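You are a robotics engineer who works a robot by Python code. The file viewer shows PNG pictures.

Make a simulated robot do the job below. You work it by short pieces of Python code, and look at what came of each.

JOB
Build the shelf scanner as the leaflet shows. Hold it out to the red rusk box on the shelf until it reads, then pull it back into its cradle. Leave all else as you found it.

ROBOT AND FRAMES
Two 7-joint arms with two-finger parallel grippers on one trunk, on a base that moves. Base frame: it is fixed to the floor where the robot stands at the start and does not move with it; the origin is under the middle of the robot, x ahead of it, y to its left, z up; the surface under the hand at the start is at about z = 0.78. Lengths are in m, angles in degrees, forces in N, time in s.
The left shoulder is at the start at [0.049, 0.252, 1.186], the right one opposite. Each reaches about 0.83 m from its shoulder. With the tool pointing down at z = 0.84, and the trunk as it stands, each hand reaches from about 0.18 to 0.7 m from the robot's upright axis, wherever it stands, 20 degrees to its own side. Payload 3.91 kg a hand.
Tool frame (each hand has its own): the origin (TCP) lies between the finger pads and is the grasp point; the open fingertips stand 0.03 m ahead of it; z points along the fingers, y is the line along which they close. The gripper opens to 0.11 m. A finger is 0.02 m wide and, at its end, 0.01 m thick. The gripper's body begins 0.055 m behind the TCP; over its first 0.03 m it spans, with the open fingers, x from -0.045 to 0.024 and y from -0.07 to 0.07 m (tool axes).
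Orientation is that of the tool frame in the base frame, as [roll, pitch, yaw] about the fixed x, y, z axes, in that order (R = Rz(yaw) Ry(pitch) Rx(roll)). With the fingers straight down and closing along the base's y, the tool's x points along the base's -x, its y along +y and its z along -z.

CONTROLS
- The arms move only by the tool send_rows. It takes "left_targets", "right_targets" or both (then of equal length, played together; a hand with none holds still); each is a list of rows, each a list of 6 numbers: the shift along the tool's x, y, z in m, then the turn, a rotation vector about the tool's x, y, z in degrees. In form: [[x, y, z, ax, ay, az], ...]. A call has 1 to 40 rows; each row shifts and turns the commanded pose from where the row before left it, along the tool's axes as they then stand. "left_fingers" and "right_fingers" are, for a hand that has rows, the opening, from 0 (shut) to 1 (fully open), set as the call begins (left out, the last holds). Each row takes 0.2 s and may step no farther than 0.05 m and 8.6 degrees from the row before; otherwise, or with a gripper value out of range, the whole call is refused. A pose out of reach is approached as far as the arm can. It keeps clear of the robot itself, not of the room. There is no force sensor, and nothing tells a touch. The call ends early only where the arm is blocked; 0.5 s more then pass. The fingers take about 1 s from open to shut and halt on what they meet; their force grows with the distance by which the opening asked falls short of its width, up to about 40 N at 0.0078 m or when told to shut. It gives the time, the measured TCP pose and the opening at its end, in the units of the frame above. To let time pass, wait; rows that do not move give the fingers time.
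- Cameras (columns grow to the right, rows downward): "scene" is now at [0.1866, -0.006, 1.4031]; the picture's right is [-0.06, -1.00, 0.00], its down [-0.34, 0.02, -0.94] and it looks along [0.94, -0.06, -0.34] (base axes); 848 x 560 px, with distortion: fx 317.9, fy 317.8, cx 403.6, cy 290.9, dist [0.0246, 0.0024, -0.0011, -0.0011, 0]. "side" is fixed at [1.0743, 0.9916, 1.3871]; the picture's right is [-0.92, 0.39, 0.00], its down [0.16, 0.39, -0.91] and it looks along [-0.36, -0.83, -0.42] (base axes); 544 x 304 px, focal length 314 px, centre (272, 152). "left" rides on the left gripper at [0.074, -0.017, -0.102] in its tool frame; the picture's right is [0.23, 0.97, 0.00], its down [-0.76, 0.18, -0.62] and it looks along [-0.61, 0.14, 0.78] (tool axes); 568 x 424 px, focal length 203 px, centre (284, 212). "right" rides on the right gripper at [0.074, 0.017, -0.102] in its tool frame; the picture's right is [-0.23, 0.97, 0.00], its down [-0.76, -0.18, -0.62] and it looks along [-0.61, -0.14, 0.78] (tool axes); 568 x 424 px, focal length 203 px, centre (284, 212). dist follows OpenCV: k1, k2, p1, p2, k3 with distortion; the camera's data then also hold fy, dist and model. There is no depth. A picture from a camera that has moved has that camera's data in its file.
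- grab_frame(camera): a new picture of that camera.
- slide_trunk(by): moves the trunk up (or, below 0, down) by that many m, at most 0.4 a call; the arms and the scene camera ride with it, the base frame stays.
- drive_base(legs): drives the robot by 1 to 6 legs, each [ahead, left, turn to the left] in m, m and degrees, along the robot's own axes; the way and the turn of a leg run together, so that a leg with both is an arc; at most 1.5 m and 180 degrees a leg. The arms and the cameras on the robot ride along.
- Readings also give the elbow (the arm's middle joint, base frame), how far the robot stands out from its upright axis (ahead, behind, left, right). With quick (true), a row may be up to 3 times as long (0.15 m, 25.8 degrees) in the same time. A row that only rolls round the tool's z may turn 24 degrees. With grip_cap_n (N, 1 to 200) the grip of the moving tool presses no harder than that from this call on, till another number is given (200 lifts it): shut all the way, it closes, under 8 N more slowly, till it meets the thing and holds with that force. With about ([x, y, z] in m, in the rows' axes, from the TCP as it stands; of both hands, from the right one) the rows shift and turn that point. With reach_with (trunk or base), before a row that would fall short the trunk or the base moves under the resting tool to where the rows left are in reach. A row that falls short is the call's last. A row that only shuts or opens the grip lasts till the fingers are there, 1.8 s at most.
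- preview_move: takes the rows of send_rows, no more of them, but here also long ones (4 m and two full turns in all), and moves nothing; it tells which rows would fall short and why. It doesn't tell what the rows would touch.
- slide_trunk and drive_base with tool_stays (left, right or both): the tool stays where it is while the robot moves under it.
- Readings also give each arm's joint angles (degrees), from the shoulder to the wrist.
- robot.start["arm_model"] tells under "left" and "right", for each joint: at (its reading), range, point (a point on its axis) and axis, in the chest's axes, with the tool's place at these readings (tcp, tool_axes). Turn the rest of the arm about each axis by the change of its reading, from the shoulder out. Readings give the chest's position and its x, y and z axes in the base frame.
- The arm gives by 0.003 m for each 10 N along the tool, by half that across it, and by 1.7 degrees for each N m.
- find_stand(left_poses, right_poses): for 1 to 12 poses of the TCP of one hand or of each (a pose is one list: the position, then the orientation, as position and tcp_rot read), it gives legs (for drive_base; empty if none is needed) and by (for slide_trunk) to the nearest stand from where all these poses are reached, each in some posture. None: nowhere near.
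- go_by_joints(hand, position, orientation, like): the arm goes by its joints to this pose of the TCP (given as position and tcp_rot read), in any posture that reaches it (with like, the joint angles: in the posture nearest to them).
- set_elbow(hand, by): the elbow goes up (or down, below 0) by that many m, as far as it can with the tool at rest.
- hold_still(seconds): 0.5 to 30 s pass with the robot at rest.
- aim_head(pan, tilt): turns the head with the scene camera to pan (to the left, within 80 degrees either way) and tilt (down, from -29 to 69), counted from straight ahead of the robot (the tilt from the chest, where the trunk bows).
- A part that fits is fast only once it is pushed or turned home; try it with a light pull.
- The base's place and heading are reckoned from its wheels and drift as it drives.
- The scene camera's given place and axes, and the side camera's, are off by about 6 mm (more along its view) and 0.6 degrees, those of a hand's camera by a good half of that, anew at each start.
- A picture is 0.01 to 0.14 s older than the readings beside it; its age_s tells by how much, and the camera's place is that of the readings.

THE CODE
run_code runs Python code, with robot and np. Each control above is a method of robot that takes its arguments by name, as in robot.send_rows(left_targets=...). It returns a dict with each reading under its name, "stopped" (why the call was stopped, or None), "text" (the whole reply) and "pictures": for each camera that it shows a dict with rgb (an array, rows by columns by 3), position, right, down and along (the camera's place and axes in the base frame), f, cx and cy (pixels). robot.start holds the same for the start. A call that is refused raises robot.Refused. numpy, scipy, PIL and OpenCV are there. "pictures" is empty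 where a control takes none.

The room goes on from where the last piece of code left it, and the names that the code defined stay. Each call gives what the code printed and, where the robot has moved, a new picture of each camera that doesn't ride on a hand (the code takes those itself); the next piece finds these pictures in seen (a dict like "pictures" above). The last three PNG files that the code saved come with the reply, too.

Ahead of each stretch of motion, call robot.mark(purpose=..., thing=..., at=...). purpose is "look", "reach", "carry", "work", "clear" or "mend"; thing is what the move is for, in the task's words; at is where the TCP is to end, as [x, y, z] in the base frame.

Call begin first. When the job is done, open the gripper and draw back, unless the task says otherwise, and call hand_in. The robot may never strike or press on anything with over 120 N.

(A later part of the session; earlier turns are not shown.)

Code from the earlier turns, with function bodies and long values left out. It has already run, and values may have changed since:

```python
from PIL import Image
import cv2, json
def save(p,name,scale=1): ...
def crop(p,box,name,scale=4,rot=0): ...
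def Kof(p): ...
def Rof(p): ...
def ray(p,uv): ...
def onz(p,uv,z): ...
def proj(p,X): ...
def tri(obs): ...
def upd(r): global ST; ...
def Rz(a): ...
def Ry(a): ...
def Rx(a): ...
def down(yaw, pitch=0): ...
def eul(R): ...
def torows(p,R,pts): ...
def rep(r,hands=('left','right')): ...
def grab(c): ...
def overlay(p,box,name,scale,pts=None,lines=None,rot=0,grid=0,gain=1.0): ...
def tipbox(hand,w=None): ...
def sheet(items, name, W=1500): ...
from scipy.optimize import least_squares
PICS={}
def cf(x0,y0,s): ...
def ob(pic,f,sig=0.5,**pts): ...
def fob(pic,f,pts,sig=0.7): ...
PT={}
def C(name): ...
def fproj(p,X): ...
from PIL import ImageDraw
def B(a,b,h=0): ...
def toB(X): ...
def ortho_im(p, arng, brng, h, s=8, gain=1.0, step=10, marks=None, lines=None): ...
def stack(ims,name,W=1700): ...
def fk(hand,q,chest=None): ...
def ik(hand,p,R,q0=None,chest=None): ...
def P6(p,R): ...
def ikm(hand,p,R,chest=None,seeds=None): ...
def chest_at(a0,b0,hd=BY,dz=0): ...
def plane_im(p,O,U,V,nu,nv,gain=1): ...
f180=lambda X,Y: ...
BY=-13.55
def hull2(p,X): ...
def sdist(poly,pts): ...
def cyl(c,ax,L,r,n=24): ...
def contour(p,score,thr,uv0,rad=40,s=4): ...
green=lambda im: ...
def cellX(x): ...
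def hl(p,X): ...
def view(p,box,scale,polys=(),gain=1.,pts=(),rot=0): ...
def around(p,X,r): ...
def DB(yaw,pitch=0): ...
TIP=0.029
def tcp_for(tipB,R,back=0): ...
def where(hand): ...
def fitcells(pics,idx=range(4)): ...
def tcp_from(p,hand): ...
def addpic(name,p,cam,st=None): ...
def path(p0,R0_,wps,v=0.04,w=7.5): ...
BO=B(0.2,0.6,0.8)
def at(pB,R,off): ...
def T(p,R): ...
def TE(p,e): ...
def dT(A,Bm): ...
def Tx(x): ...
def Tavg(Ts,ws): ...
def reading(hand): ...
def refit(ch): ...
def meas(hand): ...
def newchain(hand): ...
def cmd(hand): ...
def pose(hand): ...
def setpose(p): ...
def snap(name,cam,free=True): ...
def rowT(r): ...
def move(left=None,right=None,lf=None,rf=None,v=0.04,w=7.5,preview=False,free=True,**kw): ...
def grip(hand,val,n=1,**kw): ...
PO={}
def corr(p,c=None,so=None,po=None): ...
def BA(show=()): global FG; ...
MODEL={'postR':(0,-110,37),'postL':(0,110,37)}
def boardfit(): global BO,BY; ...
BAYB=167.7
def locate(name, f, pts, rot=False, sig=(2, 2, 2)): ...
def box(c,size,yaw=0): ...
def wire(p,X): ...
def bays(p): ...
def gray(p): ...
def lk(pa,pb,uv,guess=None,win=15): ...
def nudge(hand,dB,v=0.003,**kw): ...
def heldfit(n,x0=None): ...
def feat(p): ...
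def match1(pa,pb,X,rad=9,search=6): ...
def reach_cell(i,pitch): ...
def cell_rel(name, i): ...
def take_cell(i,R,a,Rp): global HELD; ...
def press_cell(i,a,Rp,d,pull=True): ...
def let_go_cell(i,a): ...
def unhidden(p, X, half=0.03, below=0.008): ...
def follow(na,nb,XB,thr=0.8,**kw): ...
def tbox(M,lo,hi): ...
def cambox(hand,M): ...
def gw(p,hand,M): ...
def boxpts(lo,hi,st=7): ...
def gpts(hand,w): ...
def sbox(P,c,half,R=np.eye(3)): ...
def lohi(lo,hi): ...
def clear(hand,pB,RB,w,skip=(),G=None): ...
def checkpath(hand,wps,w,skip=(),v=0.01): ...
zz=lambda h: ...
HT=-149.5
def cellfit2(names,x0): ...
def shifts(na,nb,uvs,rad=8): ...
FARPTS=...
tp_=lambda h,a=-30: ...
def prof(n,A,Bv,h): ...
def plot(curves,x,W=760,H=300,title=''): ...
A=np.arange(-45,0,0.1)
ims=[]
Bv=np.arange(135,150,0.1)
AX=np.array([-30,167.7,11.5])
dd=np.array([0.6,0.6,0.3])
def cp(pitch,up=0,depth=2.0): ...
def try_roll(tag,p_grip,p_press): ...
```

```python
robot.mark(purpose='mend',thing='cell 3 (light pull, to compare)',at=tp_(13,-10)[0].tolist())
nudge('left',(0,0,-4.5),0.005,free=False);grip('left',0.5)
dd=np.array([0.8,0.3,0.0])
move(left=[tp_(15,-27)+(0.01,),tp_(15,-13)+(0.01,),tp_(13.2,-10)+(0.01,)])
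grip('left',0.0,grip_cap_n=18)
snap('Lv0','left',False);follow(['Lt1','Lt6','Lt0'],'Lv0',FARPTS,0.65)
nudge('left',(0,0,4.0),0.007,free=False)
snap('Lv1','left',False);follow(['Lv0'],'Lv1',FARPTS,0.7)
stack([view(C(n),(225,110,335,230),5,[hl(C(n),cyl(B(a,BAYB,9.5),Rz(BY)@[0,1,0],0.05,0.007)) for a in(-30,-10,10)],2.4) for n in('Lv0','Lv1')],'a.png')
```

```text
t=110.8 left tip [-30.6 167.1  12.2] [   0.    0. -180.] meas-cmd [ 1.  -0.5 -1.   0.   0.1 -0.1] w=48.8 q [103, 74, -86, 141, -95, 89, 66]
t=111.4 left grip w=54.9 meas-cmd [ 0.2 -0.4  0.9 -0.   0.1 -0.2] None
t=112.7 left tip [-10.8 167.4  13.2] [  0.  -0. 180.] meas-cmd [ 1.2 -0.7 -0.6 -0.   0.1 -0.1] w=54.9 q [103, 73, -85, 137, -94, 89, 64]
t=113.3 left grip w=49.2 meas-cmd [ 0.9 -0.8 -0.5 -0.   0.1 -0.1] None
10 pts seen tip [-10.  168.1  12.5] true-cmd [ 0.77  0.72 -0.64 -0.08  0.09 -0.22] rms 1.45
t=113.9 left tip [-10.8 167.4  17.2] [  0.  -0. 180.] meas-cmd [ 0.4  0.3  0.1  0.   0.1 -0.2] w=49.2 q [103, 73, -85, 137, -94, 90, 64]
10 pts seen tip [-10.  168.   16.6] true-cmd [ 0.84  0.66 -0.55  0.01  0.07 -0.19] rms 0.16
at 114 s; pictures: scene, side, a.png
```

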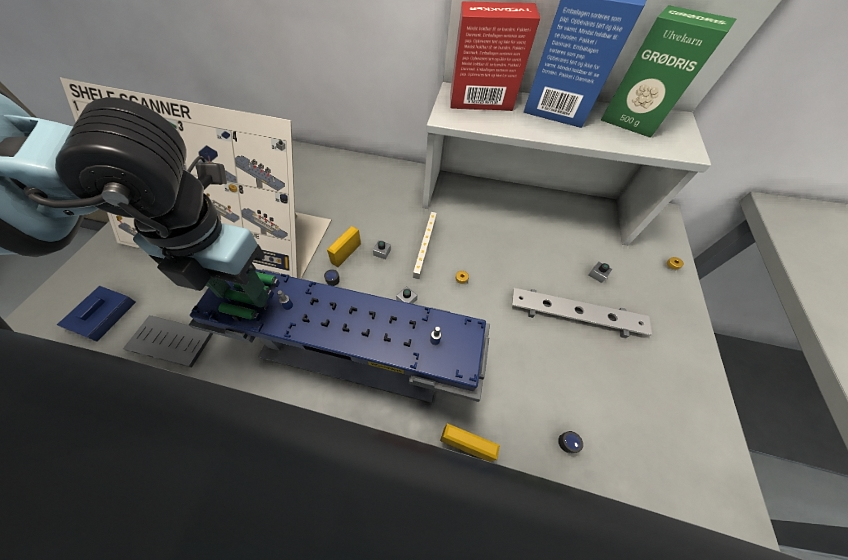

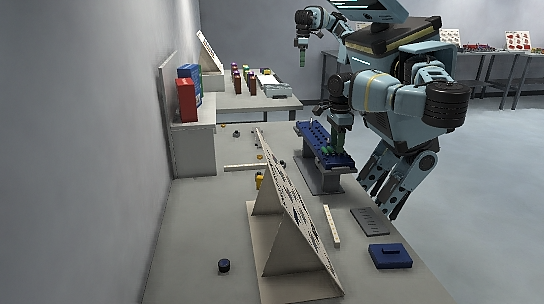

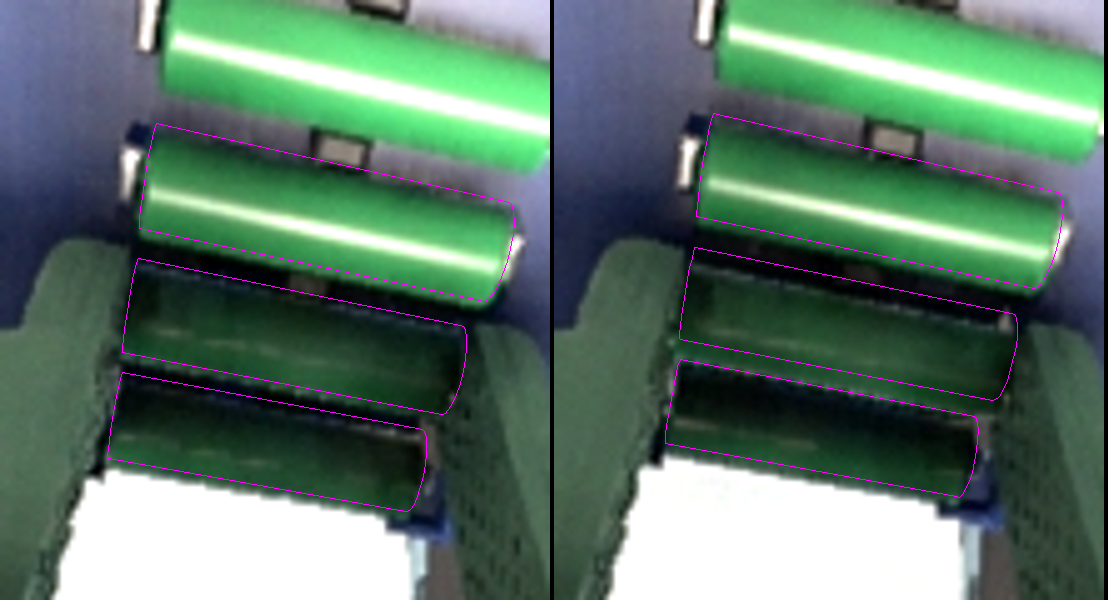

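```python
robot.mark(purpose='work',thing='cells 3 and 4 (press home)',at=tp_(18,-10)[0].tolist())
nudge('left',(0,0,-6),0.005,free=False);grip('left',0.5,grip_cap_n=200)
move(left=[tp_(22.5,-10)+(0.008,)])
snap('Lw0','left');follow(['Lt0','Lt4','Lv1'],'Lw0',FARPTS,0.7)
grip('left',0.22)
move(left=[tp_(8.0,-10.5)+(0.005,)],free=False)
snap('Lw1','left',False);follow(['Lw0'],'Lw1',FARPTS,0.7)
move(left=[tp_(21,-10.5)+(0.009,),tp_(24,-15)+(0.01,),tp_(24,-27)+(0.012,),tp_(20,-30.5)+(0.008,),tp_(8.0,-30.5)+(0.005,)],free=False)
snap('Lw2','left',False);follow(['Lt3'],'Lw2',FARPTS,0.7)
for k in('lidNL','lidFL','lidFR','lidNR'): print(k,np.round(toB(PT[k]),1))
```

```text
t=114.6 left tip [-10.8 167.4  11.2] [  0.  -0. 180.] meas-cmd [ 0.6 -0.7  1.1  0.   0.1 -0.1] w=49.2 q [103, 72, -85, 137, -94, 90, 64]
t=115.2 left grip w=55.2 meas-cmd [-0.7  0.9  0.5 -0.   0.1 -0.2] None
t=116.0 left tip [-10.8 167.4  22.5] [ -0.  -0. 180.] meas-cmd [ 1.4  0.5 -0.1  0.   0.1 -0.2] w=55.2 q [104, 73, -84, 137, -93, 91, 64]
10 pts seen tip [ -9.7 168.8  22.3] true-cmd [ 1.03  1.36 -0.15  0.01  0.04 -0.08] rms 0.21
t=116.8 left grip w=24.2 meas-cmd [ 1.5  0.5 -0.1  0.   0.1 -0.2] None
t=117.6 left tip [-11.3 167.4   8. ] [   0.    0. -180.] meas-cmd [ 0.5  0.6 10.6  0.1 -0.3 -0.2] w=24.2 q [103, 73, -84, 137, -94, 90, 64]
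10 pts seen tip [ -9.9 168.5  18.3] true-cmd [ 1.24  1.04 10.32  0.1  -0.32 -0.11] rms 0.19
t=119.5 left tip [-31.3 167.4   8. ] [   0.    0. -180.] meas-cmd [ 0.5 -0.2 10.4  0.1 -0.3 -0.2] w=24.2 q [102, 75, -84, 141, -94, 90, 66]
15 pts seen tip [-29.5 167.6  18.6] true-cmd [ 1.68  0.16 10.58  0.06 -0.34 -0.25] rms 0.16
lidNL [ -84.1  554.5 -127. ]
lidFL [   4.3  544.8 -126.1]
lidFR [  -3.7  478.  -124.4]
lidNR [ -91.4  487.6 -126.1]
at 120 s; pictures: scene, side
```

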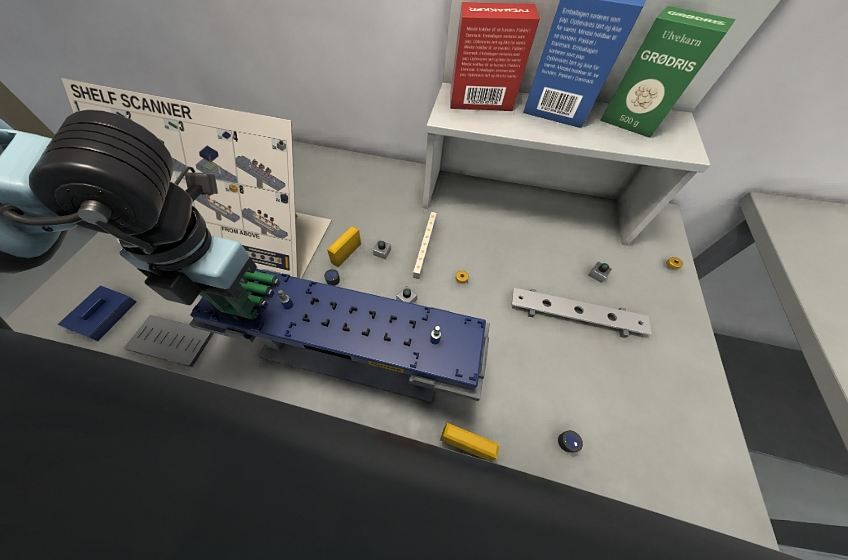

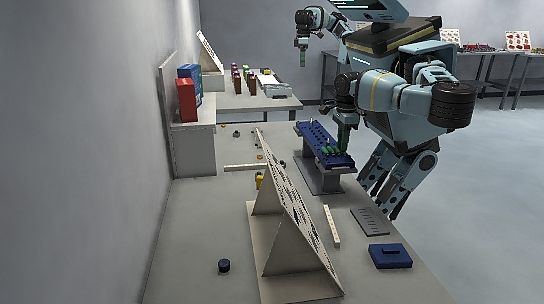

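```python
Rl=DB(180-6.3);lid=np.array([-43.7,516.2,-126.])
wl=[(tcp_for((-31,172,45),DB(180)),DB(180),0.02),(tcp_for((-38,330,35),DB(177)),DB(177)),(tcp_for((-43,490,-50),Rl),Rl),(tcp_for(lid+[0,0,35],Rl),Rl,0.025)]
checkpath('left',wl,30);move(left=wl,preview=True)
robot.mark(purpose='reach',thing='battery lid',at=tcp_for(lid,Rl).tolist())
r=move(left=wl,lf=0.26)
p=snap('Ld0','left')
view(p,(160,40,420,260),5.5,wire(p,box((-43.7,516.2,HT),(88.6,67.3,23.5),-6.3))+wire(p,box((-43.7,516.2,-126),(45,10,10),-6.3)),2.0).save('a.png')
```

```text
least room 7.5 cells tip row 0 of 13 [7, 21, 23, 33, 42, 65, 87, 99, 99, 99, 99, 99, 87]
13 rows: every row is in reach
t=122.7 left tip [-43.6 516.2 -91. ] [  0.   -0.  173.7] meas-cmd [ 2.4  0.3  0.5 -0.1  0.1  0.1] w=28.2 q [94, 99, -97, 93, -88, 65, -12]
at 123 s; pictures: scene, side, a.png
```

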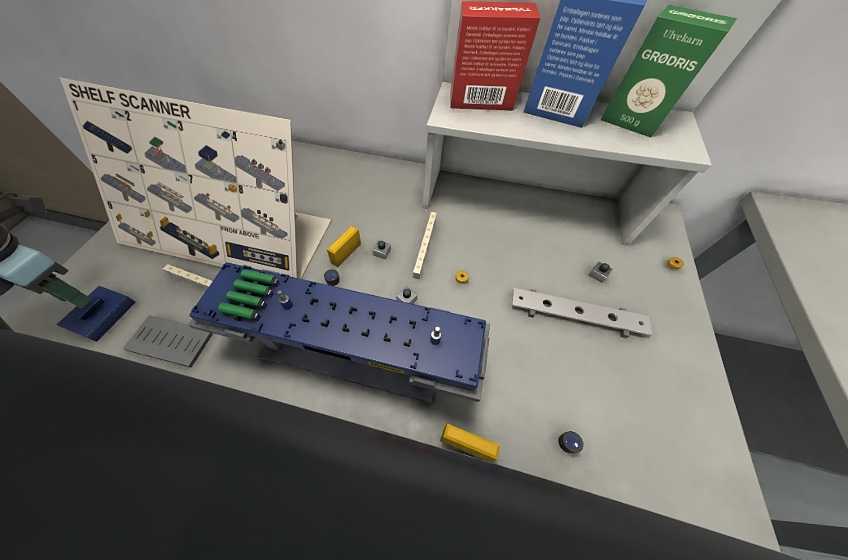

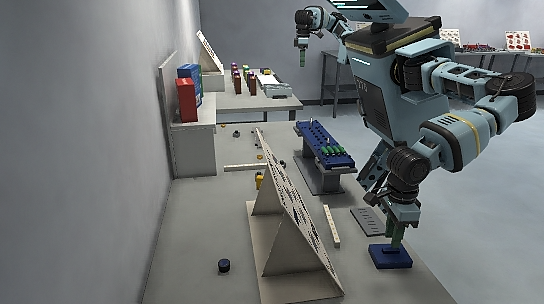

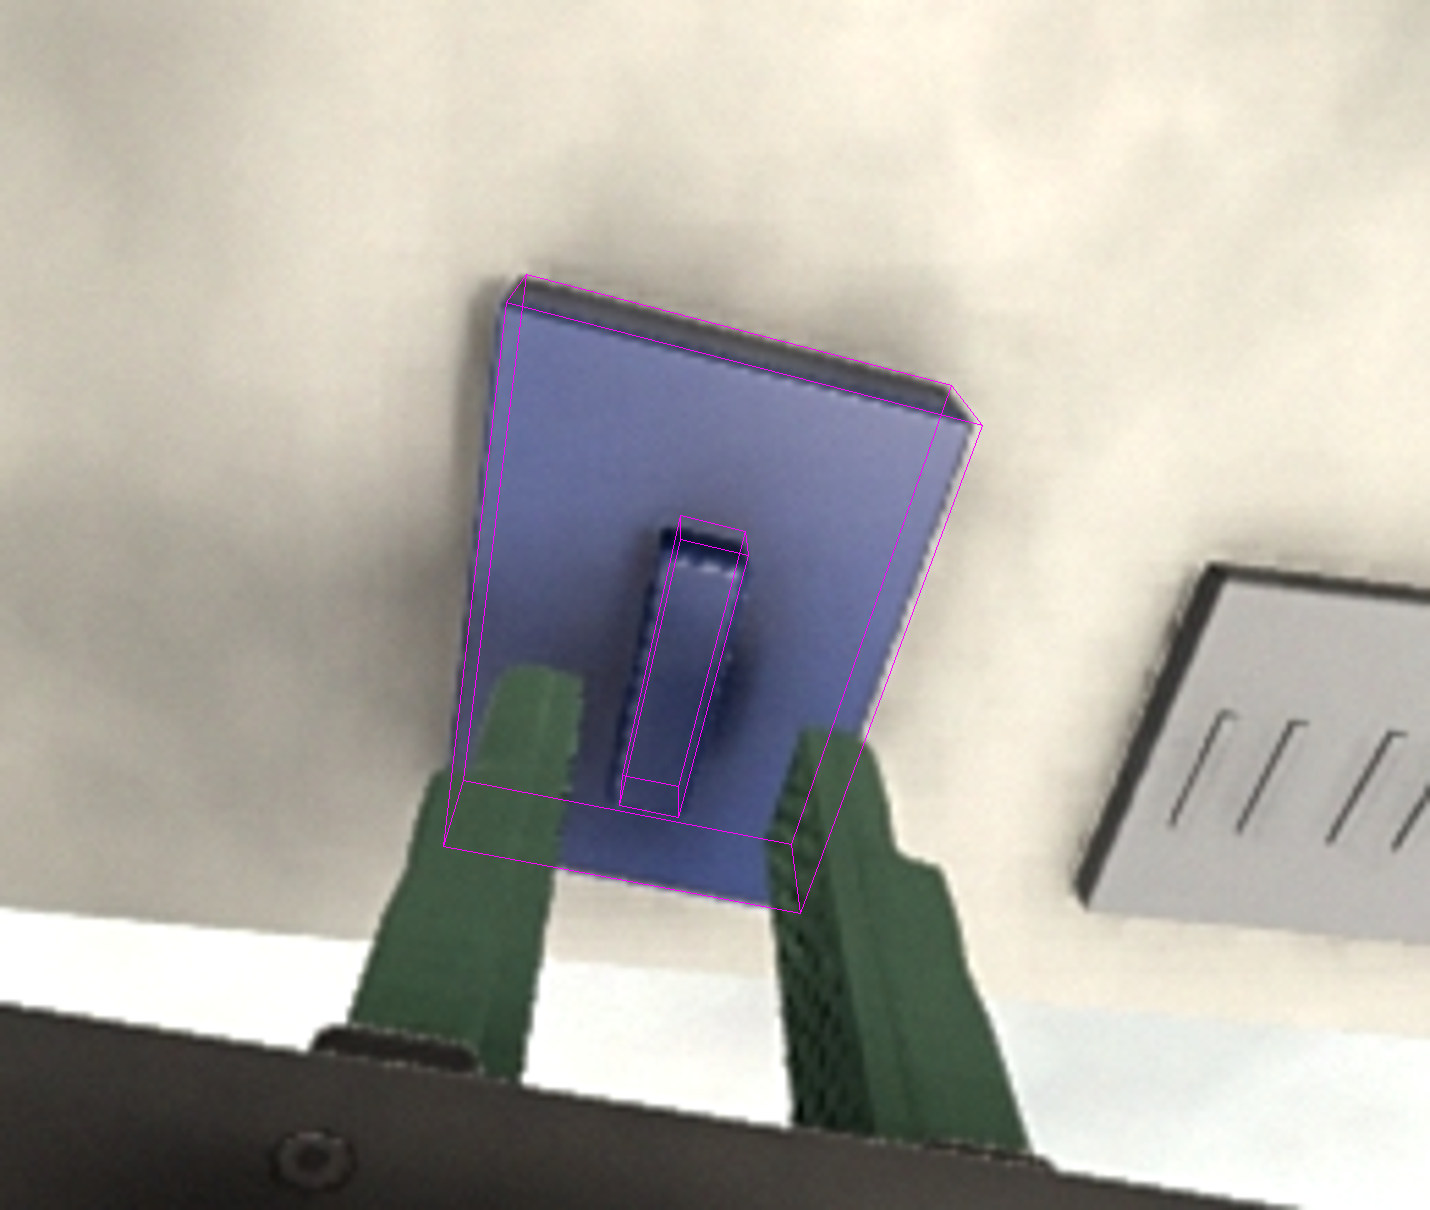

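```python
f=cf(160,40,5.5)
ob('Ld0',f,0.35,lidFL=(501,304),lidFR=(974,425),trFL=(1224,579),trNL=(1092,909))
BA(('lid',));boardfit()
Lc=np.array([toB(PT[k]) for k in('lidNL','lidFL','lidFR','lidNR')]);lid=Lc.mean(0)
v=(Lc[1]-Lc[0]+Lc[2]-Lc[3])/2;u=(Lc[1]-Lc[2]+Lc[0]-Lc[3])/2;lyaw=np.degrees(np.arctan2(v[1],v[0]))*0.5+0.5*np.degrees(np.arctan2(-u[0],u[1]))
print(lid,np.linalg.norm(v),np.linalg.norm(u),lyaw)
d=dT(cmd('left'),T(*C('Ld0')['tcp']))[:3];print(d)
Rl=DB(180+lyaw)
r=move(left=[(tcp_for(lid-d+[0,0,1.8],Rl),Rl,0.012)])
r=grip('left',0.0)
p=snap('Ld1','left',False)
view(p,(160,40,420,260),5,wire(p,box((lid[0],lid[1],HT),(np.linalg.norm(v),np.linalg.norm(u),lid[2]-HT),lyaw)),2.0).save('a.png')
```

```text
left [ 0.8  1.3 -3.3] [-0.29 -0.16  0.06] +- [0.3 0.6 1. ] [0.11 0.09 0.08]
right [-2.1 -1.2  7.2] [-0.03 -0.36 -0.19] +- [0.4 0.7 1. ] [0.14 0.11 0.08]
finger [0.0097 0.0294 0.0012] rms 0.50 {'Lc3': [-0.1, 0.4, 0.2], 'Lh3old': [0.1, -0.1, -0.1], 'Ld0': [0.3, -0.2, 0.0]}
lidNL [ -83.9  555.1 -127. ] [0.6 0.9 1.5] 
lidFL [   4.3  545.3 -126. ] [0.5 0.5 1.3] 
lidNR [ -91.3  488.2 -126.1] [0.6 0.8 1.5] 
lidFR [  -3.   478.9 -125. ] [0.4 0.4 1.3] 
board [0.4671 0.0181 0.9294] -13.42 rms 0.21
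[ -43.6059  516.8821 -126.3639] 88.75960424685782 67.04965274896456 -6.167756921829149
[ 0.866  -0.1299  0.1611]
t=123.7 left tip [ -44.4  517.  -124.7] [  0.   -0.  173.8] meas-cmd [ 1.2 -0.2  0.7 -0.2  0.1  0. ] w=28.2 q [91, 96, -100, 90, -88, 59, -12]
t=124.2 left grip w=12.7 meas-cmd [ 1.1 -0.2  0.6 -0.2  0.1  0. ] None
at 124 s; pictures: scene, side, a.png
```

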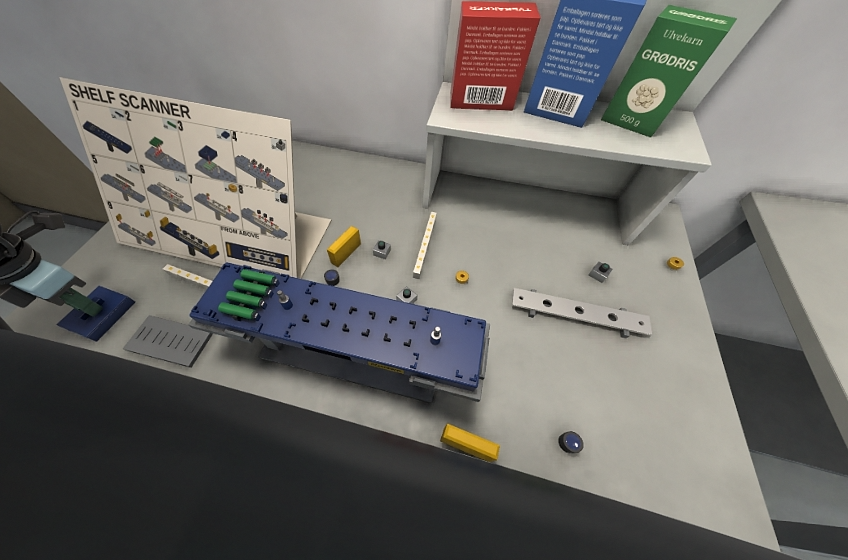

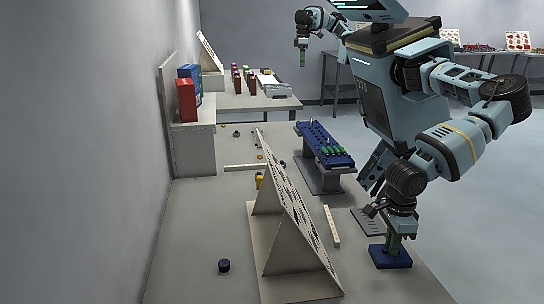

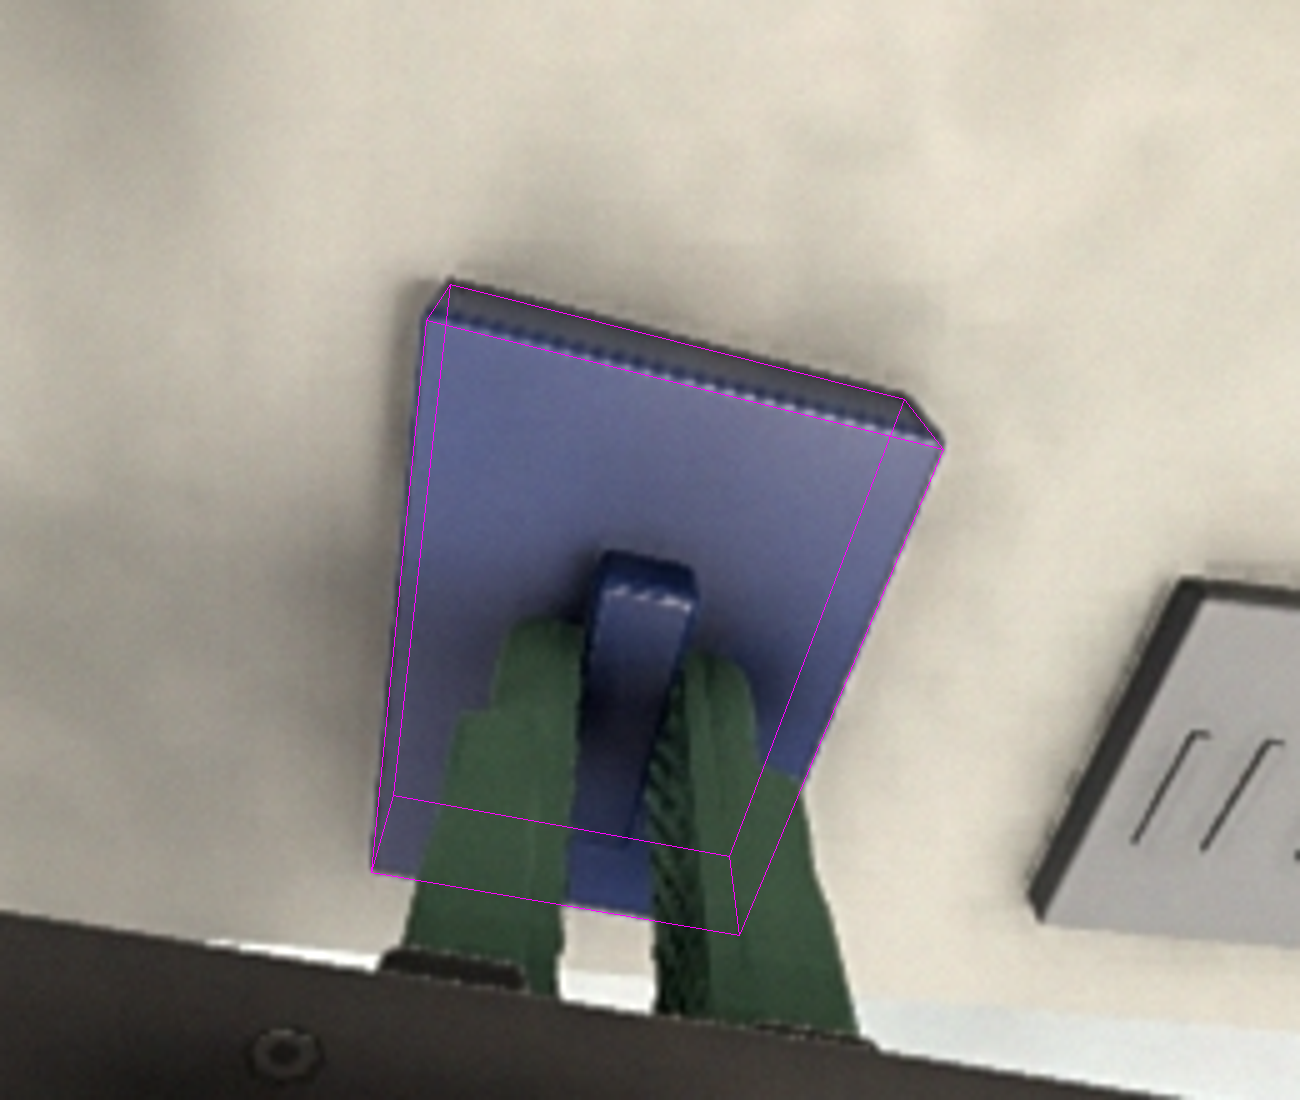

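```python
def held_fit(name,f,pts,x0,sig=(3,3,1.0,3)):
    # part's origin (tool mm) and its turn about the tool's z; pts: {(x,y,z in tool-like part axes): pick}
    p=C(name);tp,tR=p['tcp'];X=np.array(list(pts),float);uv=np.array([f(*v) for v in pts.values()]);x0=np.array(x0,float)
    s=least_squares(lambda x:np.r_[((fproj(p,tp+(X@Rz(x[3]).T+x[:3])@tR.T/1000)-uv)/0.3).ravel(),(x-x0)/sig],x0)
    print('held',np.round(s.x,2),'rms',np.round(np.sqrt(np.mean(s.fun[:-4]**2))*.3,2));return s.x
hx=held_fit('Ld1',cf(160,40,5),{(44.5,-33.7,0):(425,316),(44.5,33.7,0):(945,443),(-44.5,-33.7,0):(371,873)},(0,0,30.8,0))
HELD=hx[:3]/1000;LH=lid[2]-HT
def locate(name,f,pts,rot=False,sig=(3,3,2),ysig=0.6):
    p=PICS[name];X=np.array([B(*MODEL[k]) if k in MODEL else (PT[k] if isinstance(k,str) else B(*k)) for k in pts]);uv=np.array([f(*v) for v in pts.values()])
    def res(x): return np.r_[((fproj(corr(p,po=np.r_[x[:3]/1000,np.radians(x[3:])]),X)-uv)/0.25).ravel(),x[:3]/sig,x[3:]/[0.07,0.07,ysig]]
    s=least_squares(res,np.zeros(6),loss='soft_l1',f_scale=2);PO[name]=np.r_[s.x[:3]/1000,np.radians(s.x[3:])]
    M=T(*C(name)['tcp']);d=dT(cmd(p['cam']),M);global DY;DY=d[5]
    print('seen tip',np.round(toB(M[:3,3]+M[:3,2]*TIP),1),'true-cmd',np.round(d,2),'rms',np.round(np.sqrt(np.mean(s.fun[:-6]**2))*0.25,2));return d[:3]
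robot.mark(purpose='carry',thing='battery lid',at=at((0,BAYB,LH),DB(180),HELD).tolist())
wl=[(at(lid+[0,0,40],Rl,HELD),Rl,0.02),(at((-30,400,50),DB(177),HELD),DB(177)),(at((-3,210,68),DB(180),HELD),DB(180)),(at((-1,BAYB,62),DB(180),HELD),DB(180),0.025),(at((-1,BAYB,LH+22),DB(180),HELD),DB(180),0.012)]
r=move(left=wl)
p=snap('Ld2','left');tp,tR=p['tcp']
def guideL(a,b,sa,sb,la=10,lb=10,t=3,h=5):
    # an L whose inner corner is (a,b); sa,sb point outward
    return [box((a+sa*t/2,b+sb*t/2-sb*(lb+t)/2+sb*t/2,0),(t,lb+t,h)),box((a+sa*t/2-sa*(la+t)/2+sa*t/2,b+sb*t/2,0),(la+t,t,h))]
def wires(p,bs): return [w for b in bs for w in wire(p,b)]
view(p,(150,10,450,260),4.8,wire(p,tbox(T(tp,tR),hx[:3]+[-44.5,-33.7,0],hx[:3]+[44.5,33.7,LH])),2.0,pts=fproj(p,[B(45,BAYB+34.2,4),B(45,BAYB-34.2,4),B(0,110,37)])).save('a.png')
```

```text
held [ 0.22 -0.09 31.16 -0.26] rms 0.15
t=128.1 left tip [ -1.2 167.6  47.3] [ -0.   0. 180.] meas-cmd [-0.2  0.4  0.1  0.2 -0.1 -0.1] w=12.7 q [106, 72, -81, 136, -89, 94, 64]
at 128 s; pictures: scene, side, a.png
```

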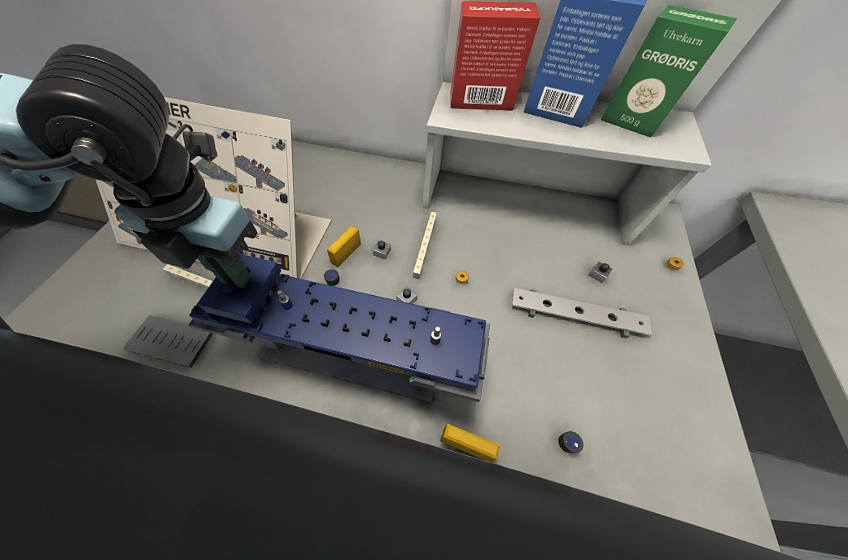

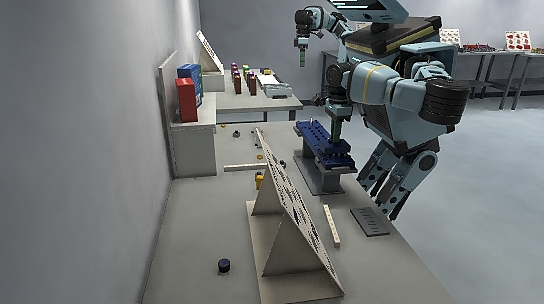

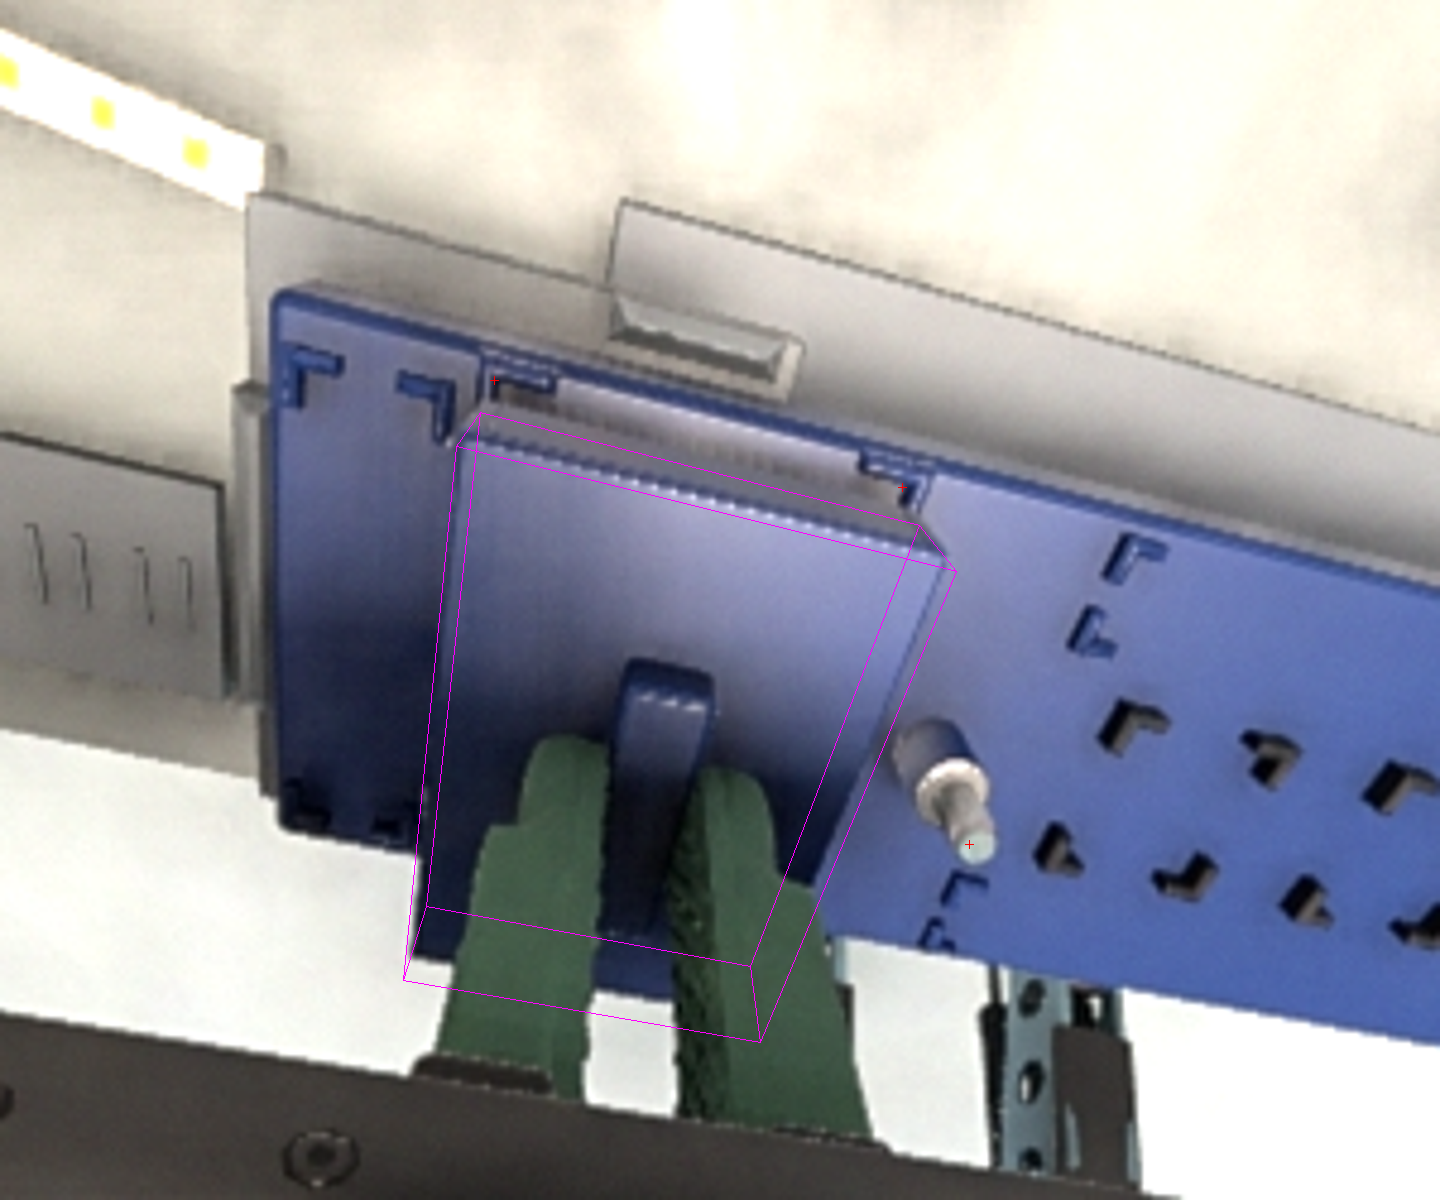

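```python
s=snap('S5','scene');sd=snap('SD6','side')
fs=sheet([(p,(230,85,270,125),9,2.2),(p,(325,105,365,145),9,2.2),(p,(222,190,262,230),9,3),(p,(268,135,308,175),9,2.5),(C('Ld1'),(230,85,270,125),9,2.2),(C('Ld1'),(325,105,365,145),9,2.2),(C('Ld1'),(222,190,262,230),9,3),(C('Ld1'),(268,135,308,175),9,2.5),(s,(195,245,295,335),7,1.8),(sd,(310,135,365,180),12,1.8)],'a.png',1440)
```

```text
at 128 s; pictures: a.png
```

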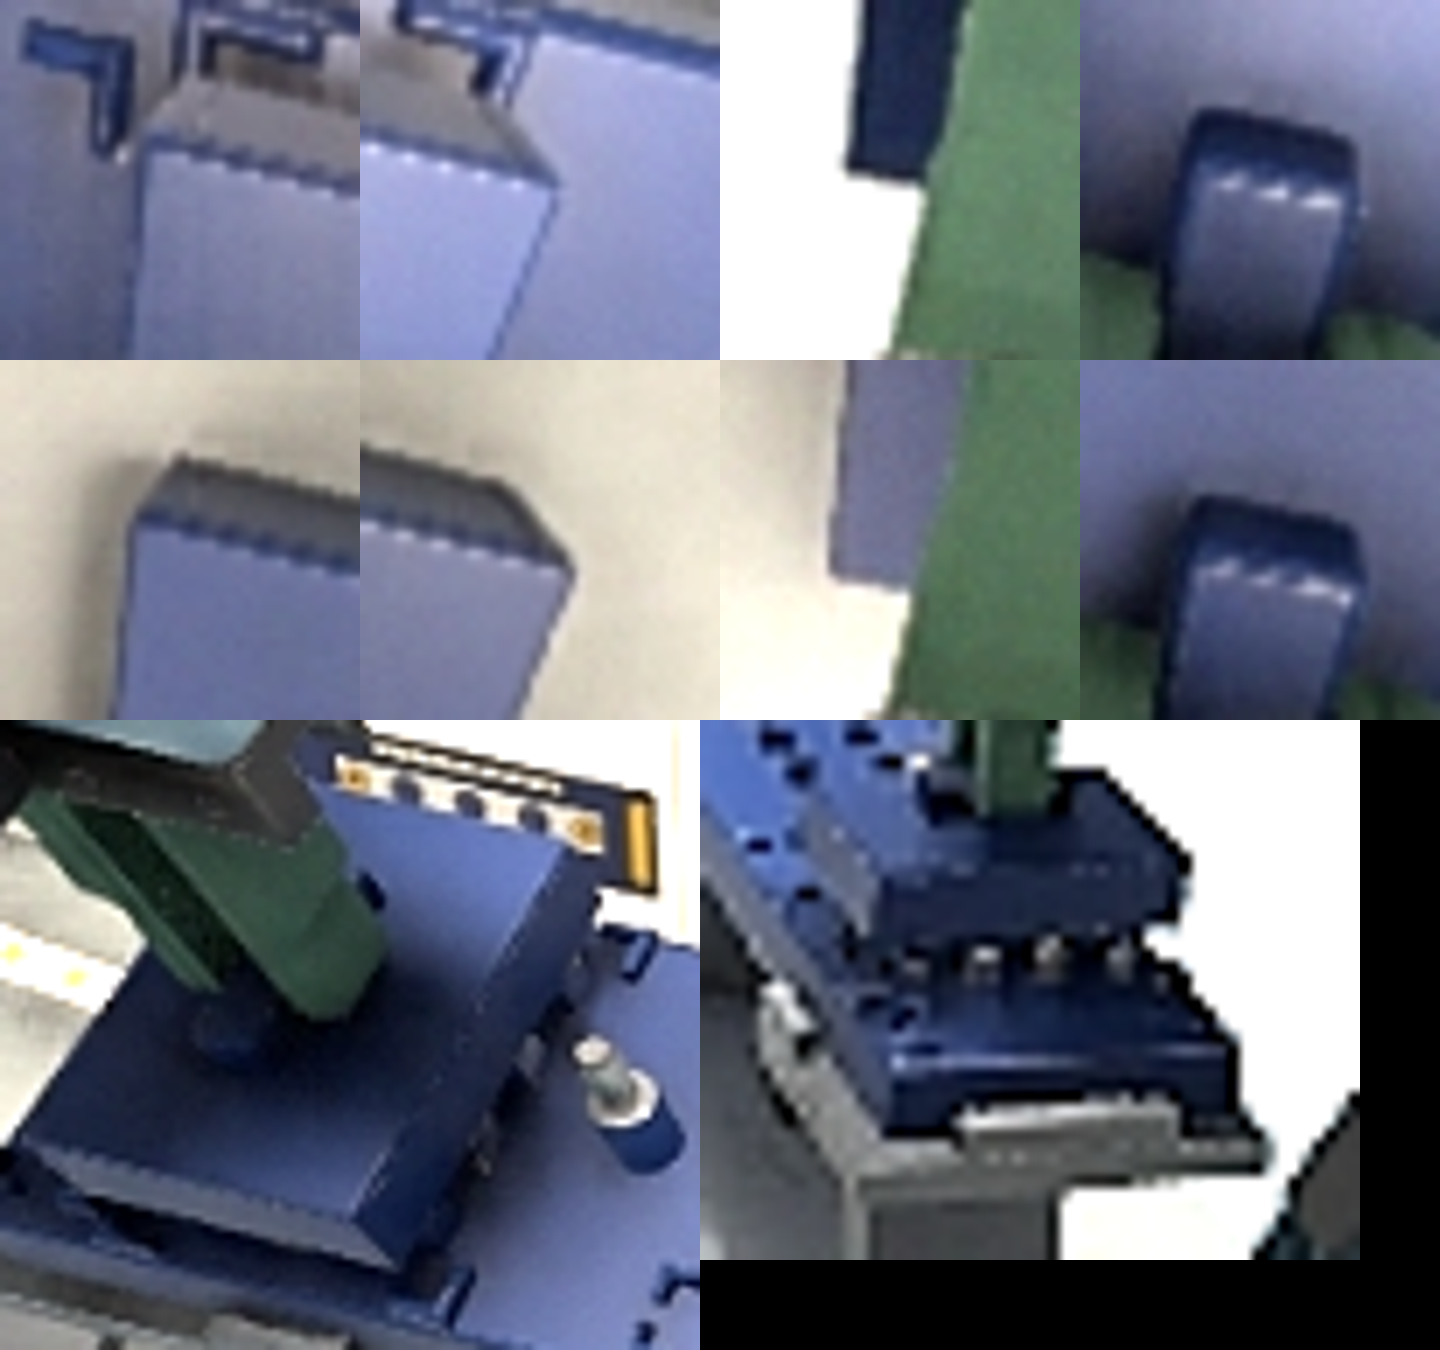

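```python
def held_fit5(name,pts,x0,sig=(3,3,5,3,3)):
    p=C(name);tp,tR=p['tcp'];X=np.array(list(pts),float);uv=np.array(list(pts.values()));x0=np.array(x0,float)
    s=least_squares(lambda x:np.r_[((fproj(p,tp+(X@(Rz(x[3])@Ry(x[4])).T+x[:3])@tR.T/1000)-uv)/0.3).ravel(),(x-x0)/sig],x0)
    print('held',np.round(s.x,2),'rms',np.round(np.sqrt(np.mean(s.fun[:-5]**2))*.3,2));return s.x
h1=held_fit5('Ld1',{(44.5,-33.7,0):fs[4](131,520),(44.5,33.7,0):fs[5](577,570),(-44.5,-33.7,0):fs[6](829,578),(44.5,-33.7,23):fs[4](176,457),(44.5,33.7,23):fs[5](505,481)},(0,0,31,0,0))
h2=held_fit5('Ld2',{(44.5,-33.7,0):fs[0](142,141),(44.5,33.7,0):fs[1](559,181),(-44.5,-33.7,0):fs[2](844,171),(44.5,-33.7,23):fs[0](188,79)},(0,0,31,0,0))
MIDPTS=[(a,b,4) for a in(-15,15) for b in(75,45,15,-15,-45,-75)]+[(a,b,3) for a in(-43,-28,28,43) for b in(92,-92)]+[(0,110,20),(0,110,37),(0,-110,20),(0,-110,37)]
ENDPTS=[(a,b,3) for a in(-41,41) for b in(233,212,-150,-171)]+[(46,132,3),(46,203,3),(-46,132,3),(-46,203,3)]
d=follow(['Lt0','Lt2','Lt4','Lw0','L6','L2'],'Ld2',MIDPTS+ENDPTS,0.72)
p=C('Ld2');stack([ortho_im(p,(25,55),(120,215),4,12,2.0,5),ortho_im(C('Lh2'),(-55,-25),(120,215),4,12,2.0,5)],'a.png')
```

```text
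held [ 0.46 -0.25 31.18 -0.32  0.06] rms 0.11
held [ 0.64 -0.17 37.61 -0.43  0.82] rms 0.14
25 pts seen tip [ -1.3 169.1  46.4] true-cmd [-0.08  1.47 -0.93  0.1  -0.03 -0.03] rms 0.45
at 128 s; pictures: a.png
```

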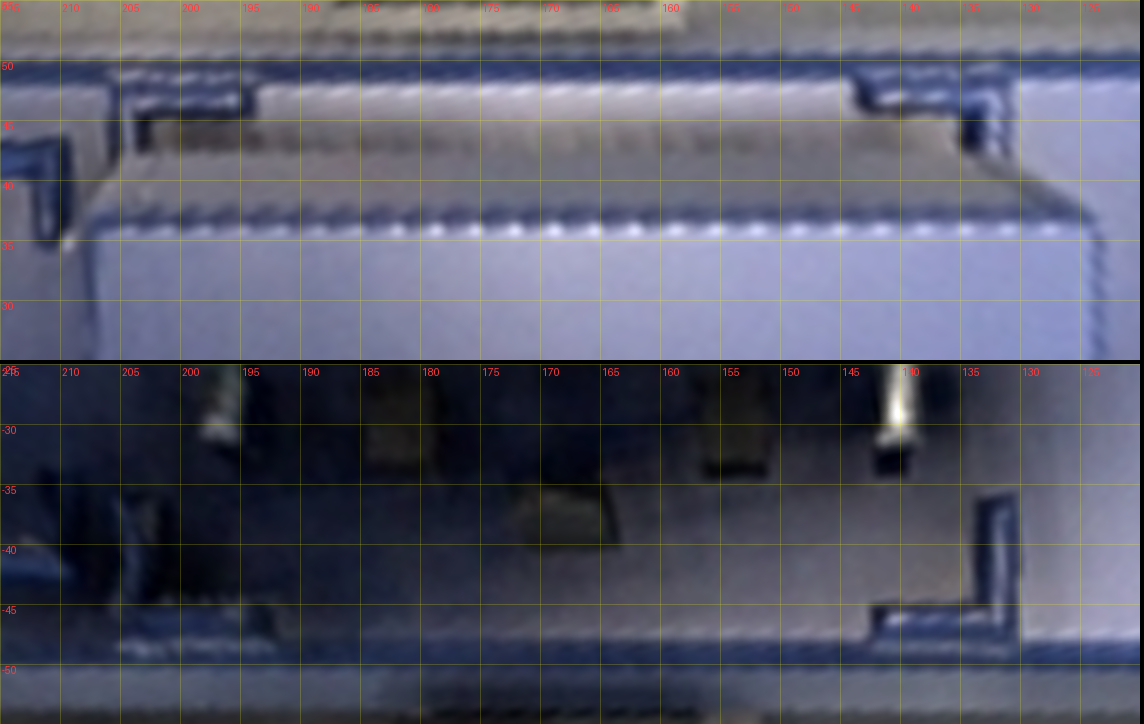

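```python
p0,R0_=pose('left');R1_=Rz(-0.3)@R0_
dv=lambda a,b,h:Rz(BY)@np.array([a,b,h])/1000
robot.mark(purpose='work',thing='battery lid',at=tcp_for((0,BAYB,24),DB(180)).tolist())
r=move(left=[(p0+dv(0.7,-1.7,-4),R1_,0.01),(p0+dv(0.7,-1.7,-14),R1_,0.005)],free=False)
p=snap('Ld3','left',False);d=follow(['Ld2'],'Ld3',MIDPTS+ENDPTS,0.72);p=C('Ld3')
view(p,(200,60,400,230),6,wire(p,box((0,167.9,0),(89,67.5,23))),2.2).save('a.png')
```

```text
t=129.0 left tip [ -0.5 165.9  33.3] [ -0.    0.  179.7] meas-cmd [ 0.   0.  -0.   0.3 -0.3  0.2] w=12.7 q [104, 71, -82, 136, -91, 92, 64]
26 pts seen tip [ -0.4 167.   32.8] true-cmd [ 0.04  0.9  -0.52  0.29 -0.25  0.34] rms 0.44
at 129 s; pictures: scene, side, a.png
```

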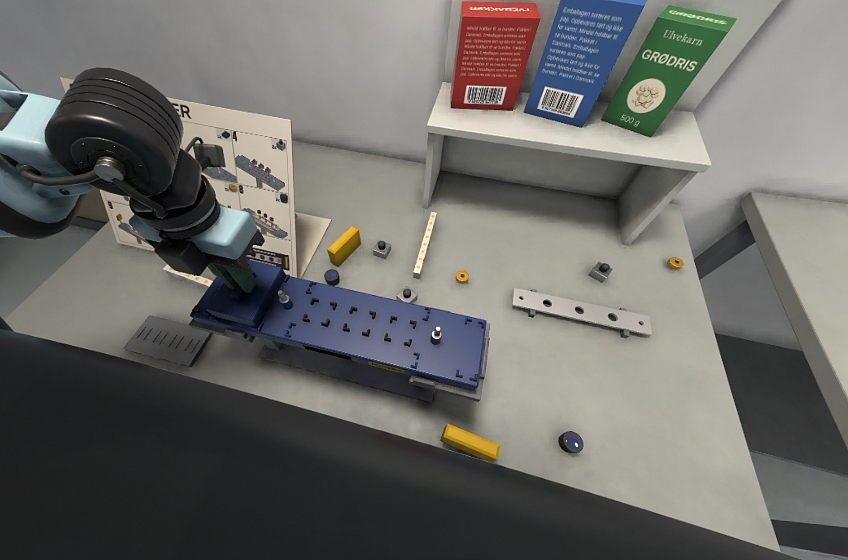

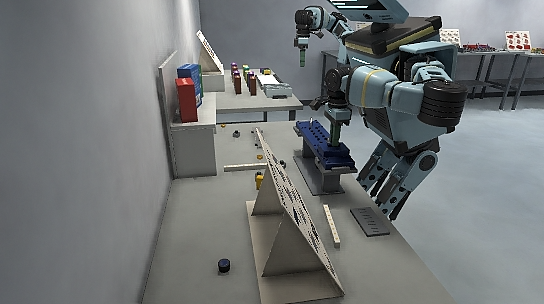

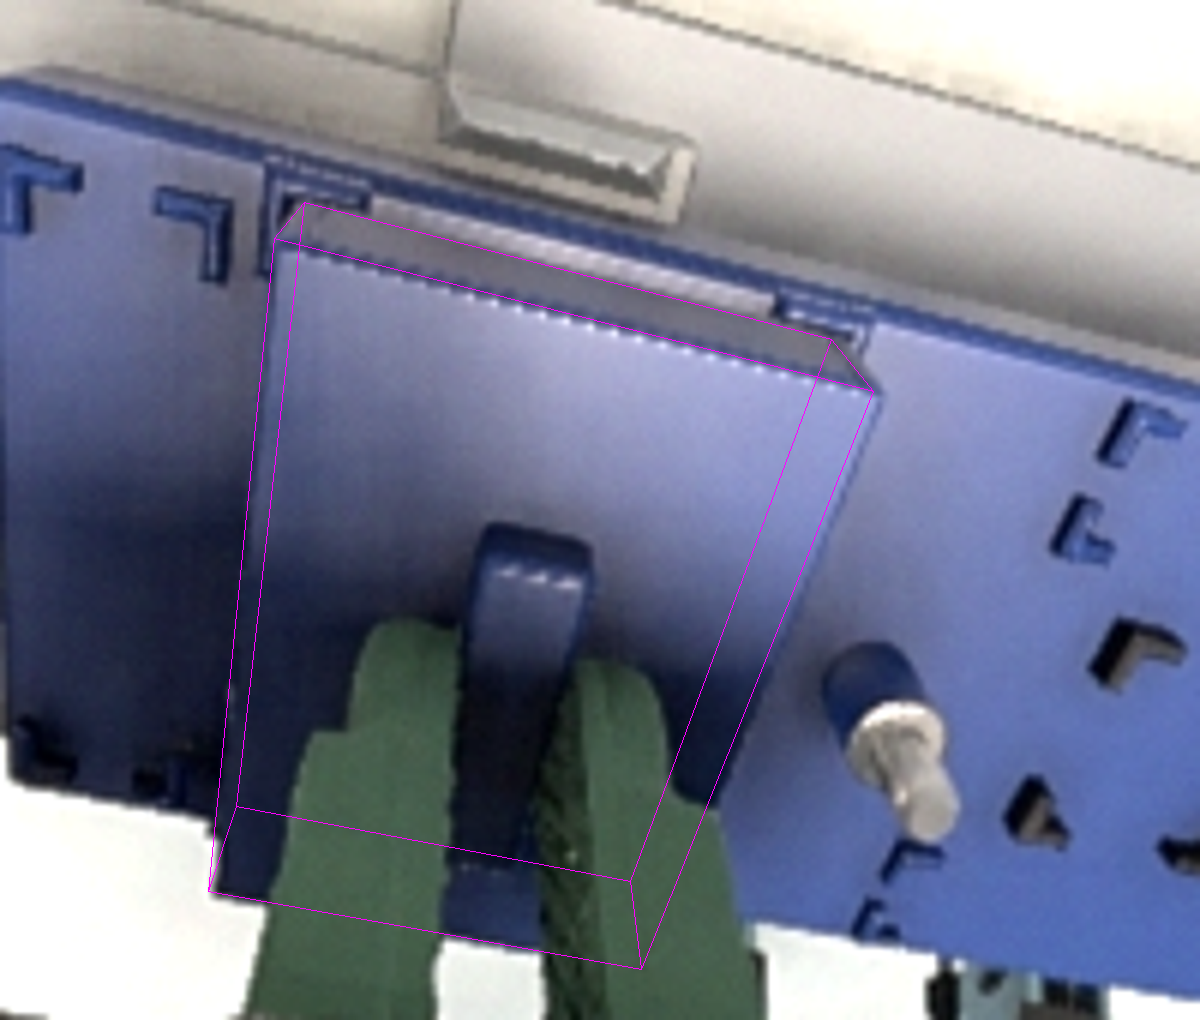

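```python
r=nudge('left',(0,0.3,-12),0.004,free=False)
p=snap('Ld4','left',False);d=follow(['Ld3'],'Ld4',MIDPTS+ENDPTS,0.72)
if d[2]<8:
    r=nudge('left',(0,0,-(10.5-d[2])),0.004,free=False)
    p=snap('Ld5','left',False);d=follow(['Ld3','Ld4'],'Ld5',MIDPTS+ENDPTS,0.72);p=C('Ld5')
else: p=C('Ld4')
view(p,(200,60,400,230),5,wire(p,box((0,167.9,0),(89,67.5,23))),2.2).save('a.png')
```

```text
t=130.2 left tip [ -0.5 166.2  21.3] [ -0.    0.  179.7] meas-cmd [-0.1  0.2  8.2  0.3 -0.1  0.2] w=12.7 q [104, 71, -82, 135, -92, 92, 64]
27 pts seen tip [ -0.9 167.8  29.3] true-cmd [-0.39  1.38  8.05  0.3  -0.12  0.5 ] rms 0.16
at 130 s; pictures: scene, side, a.png
```

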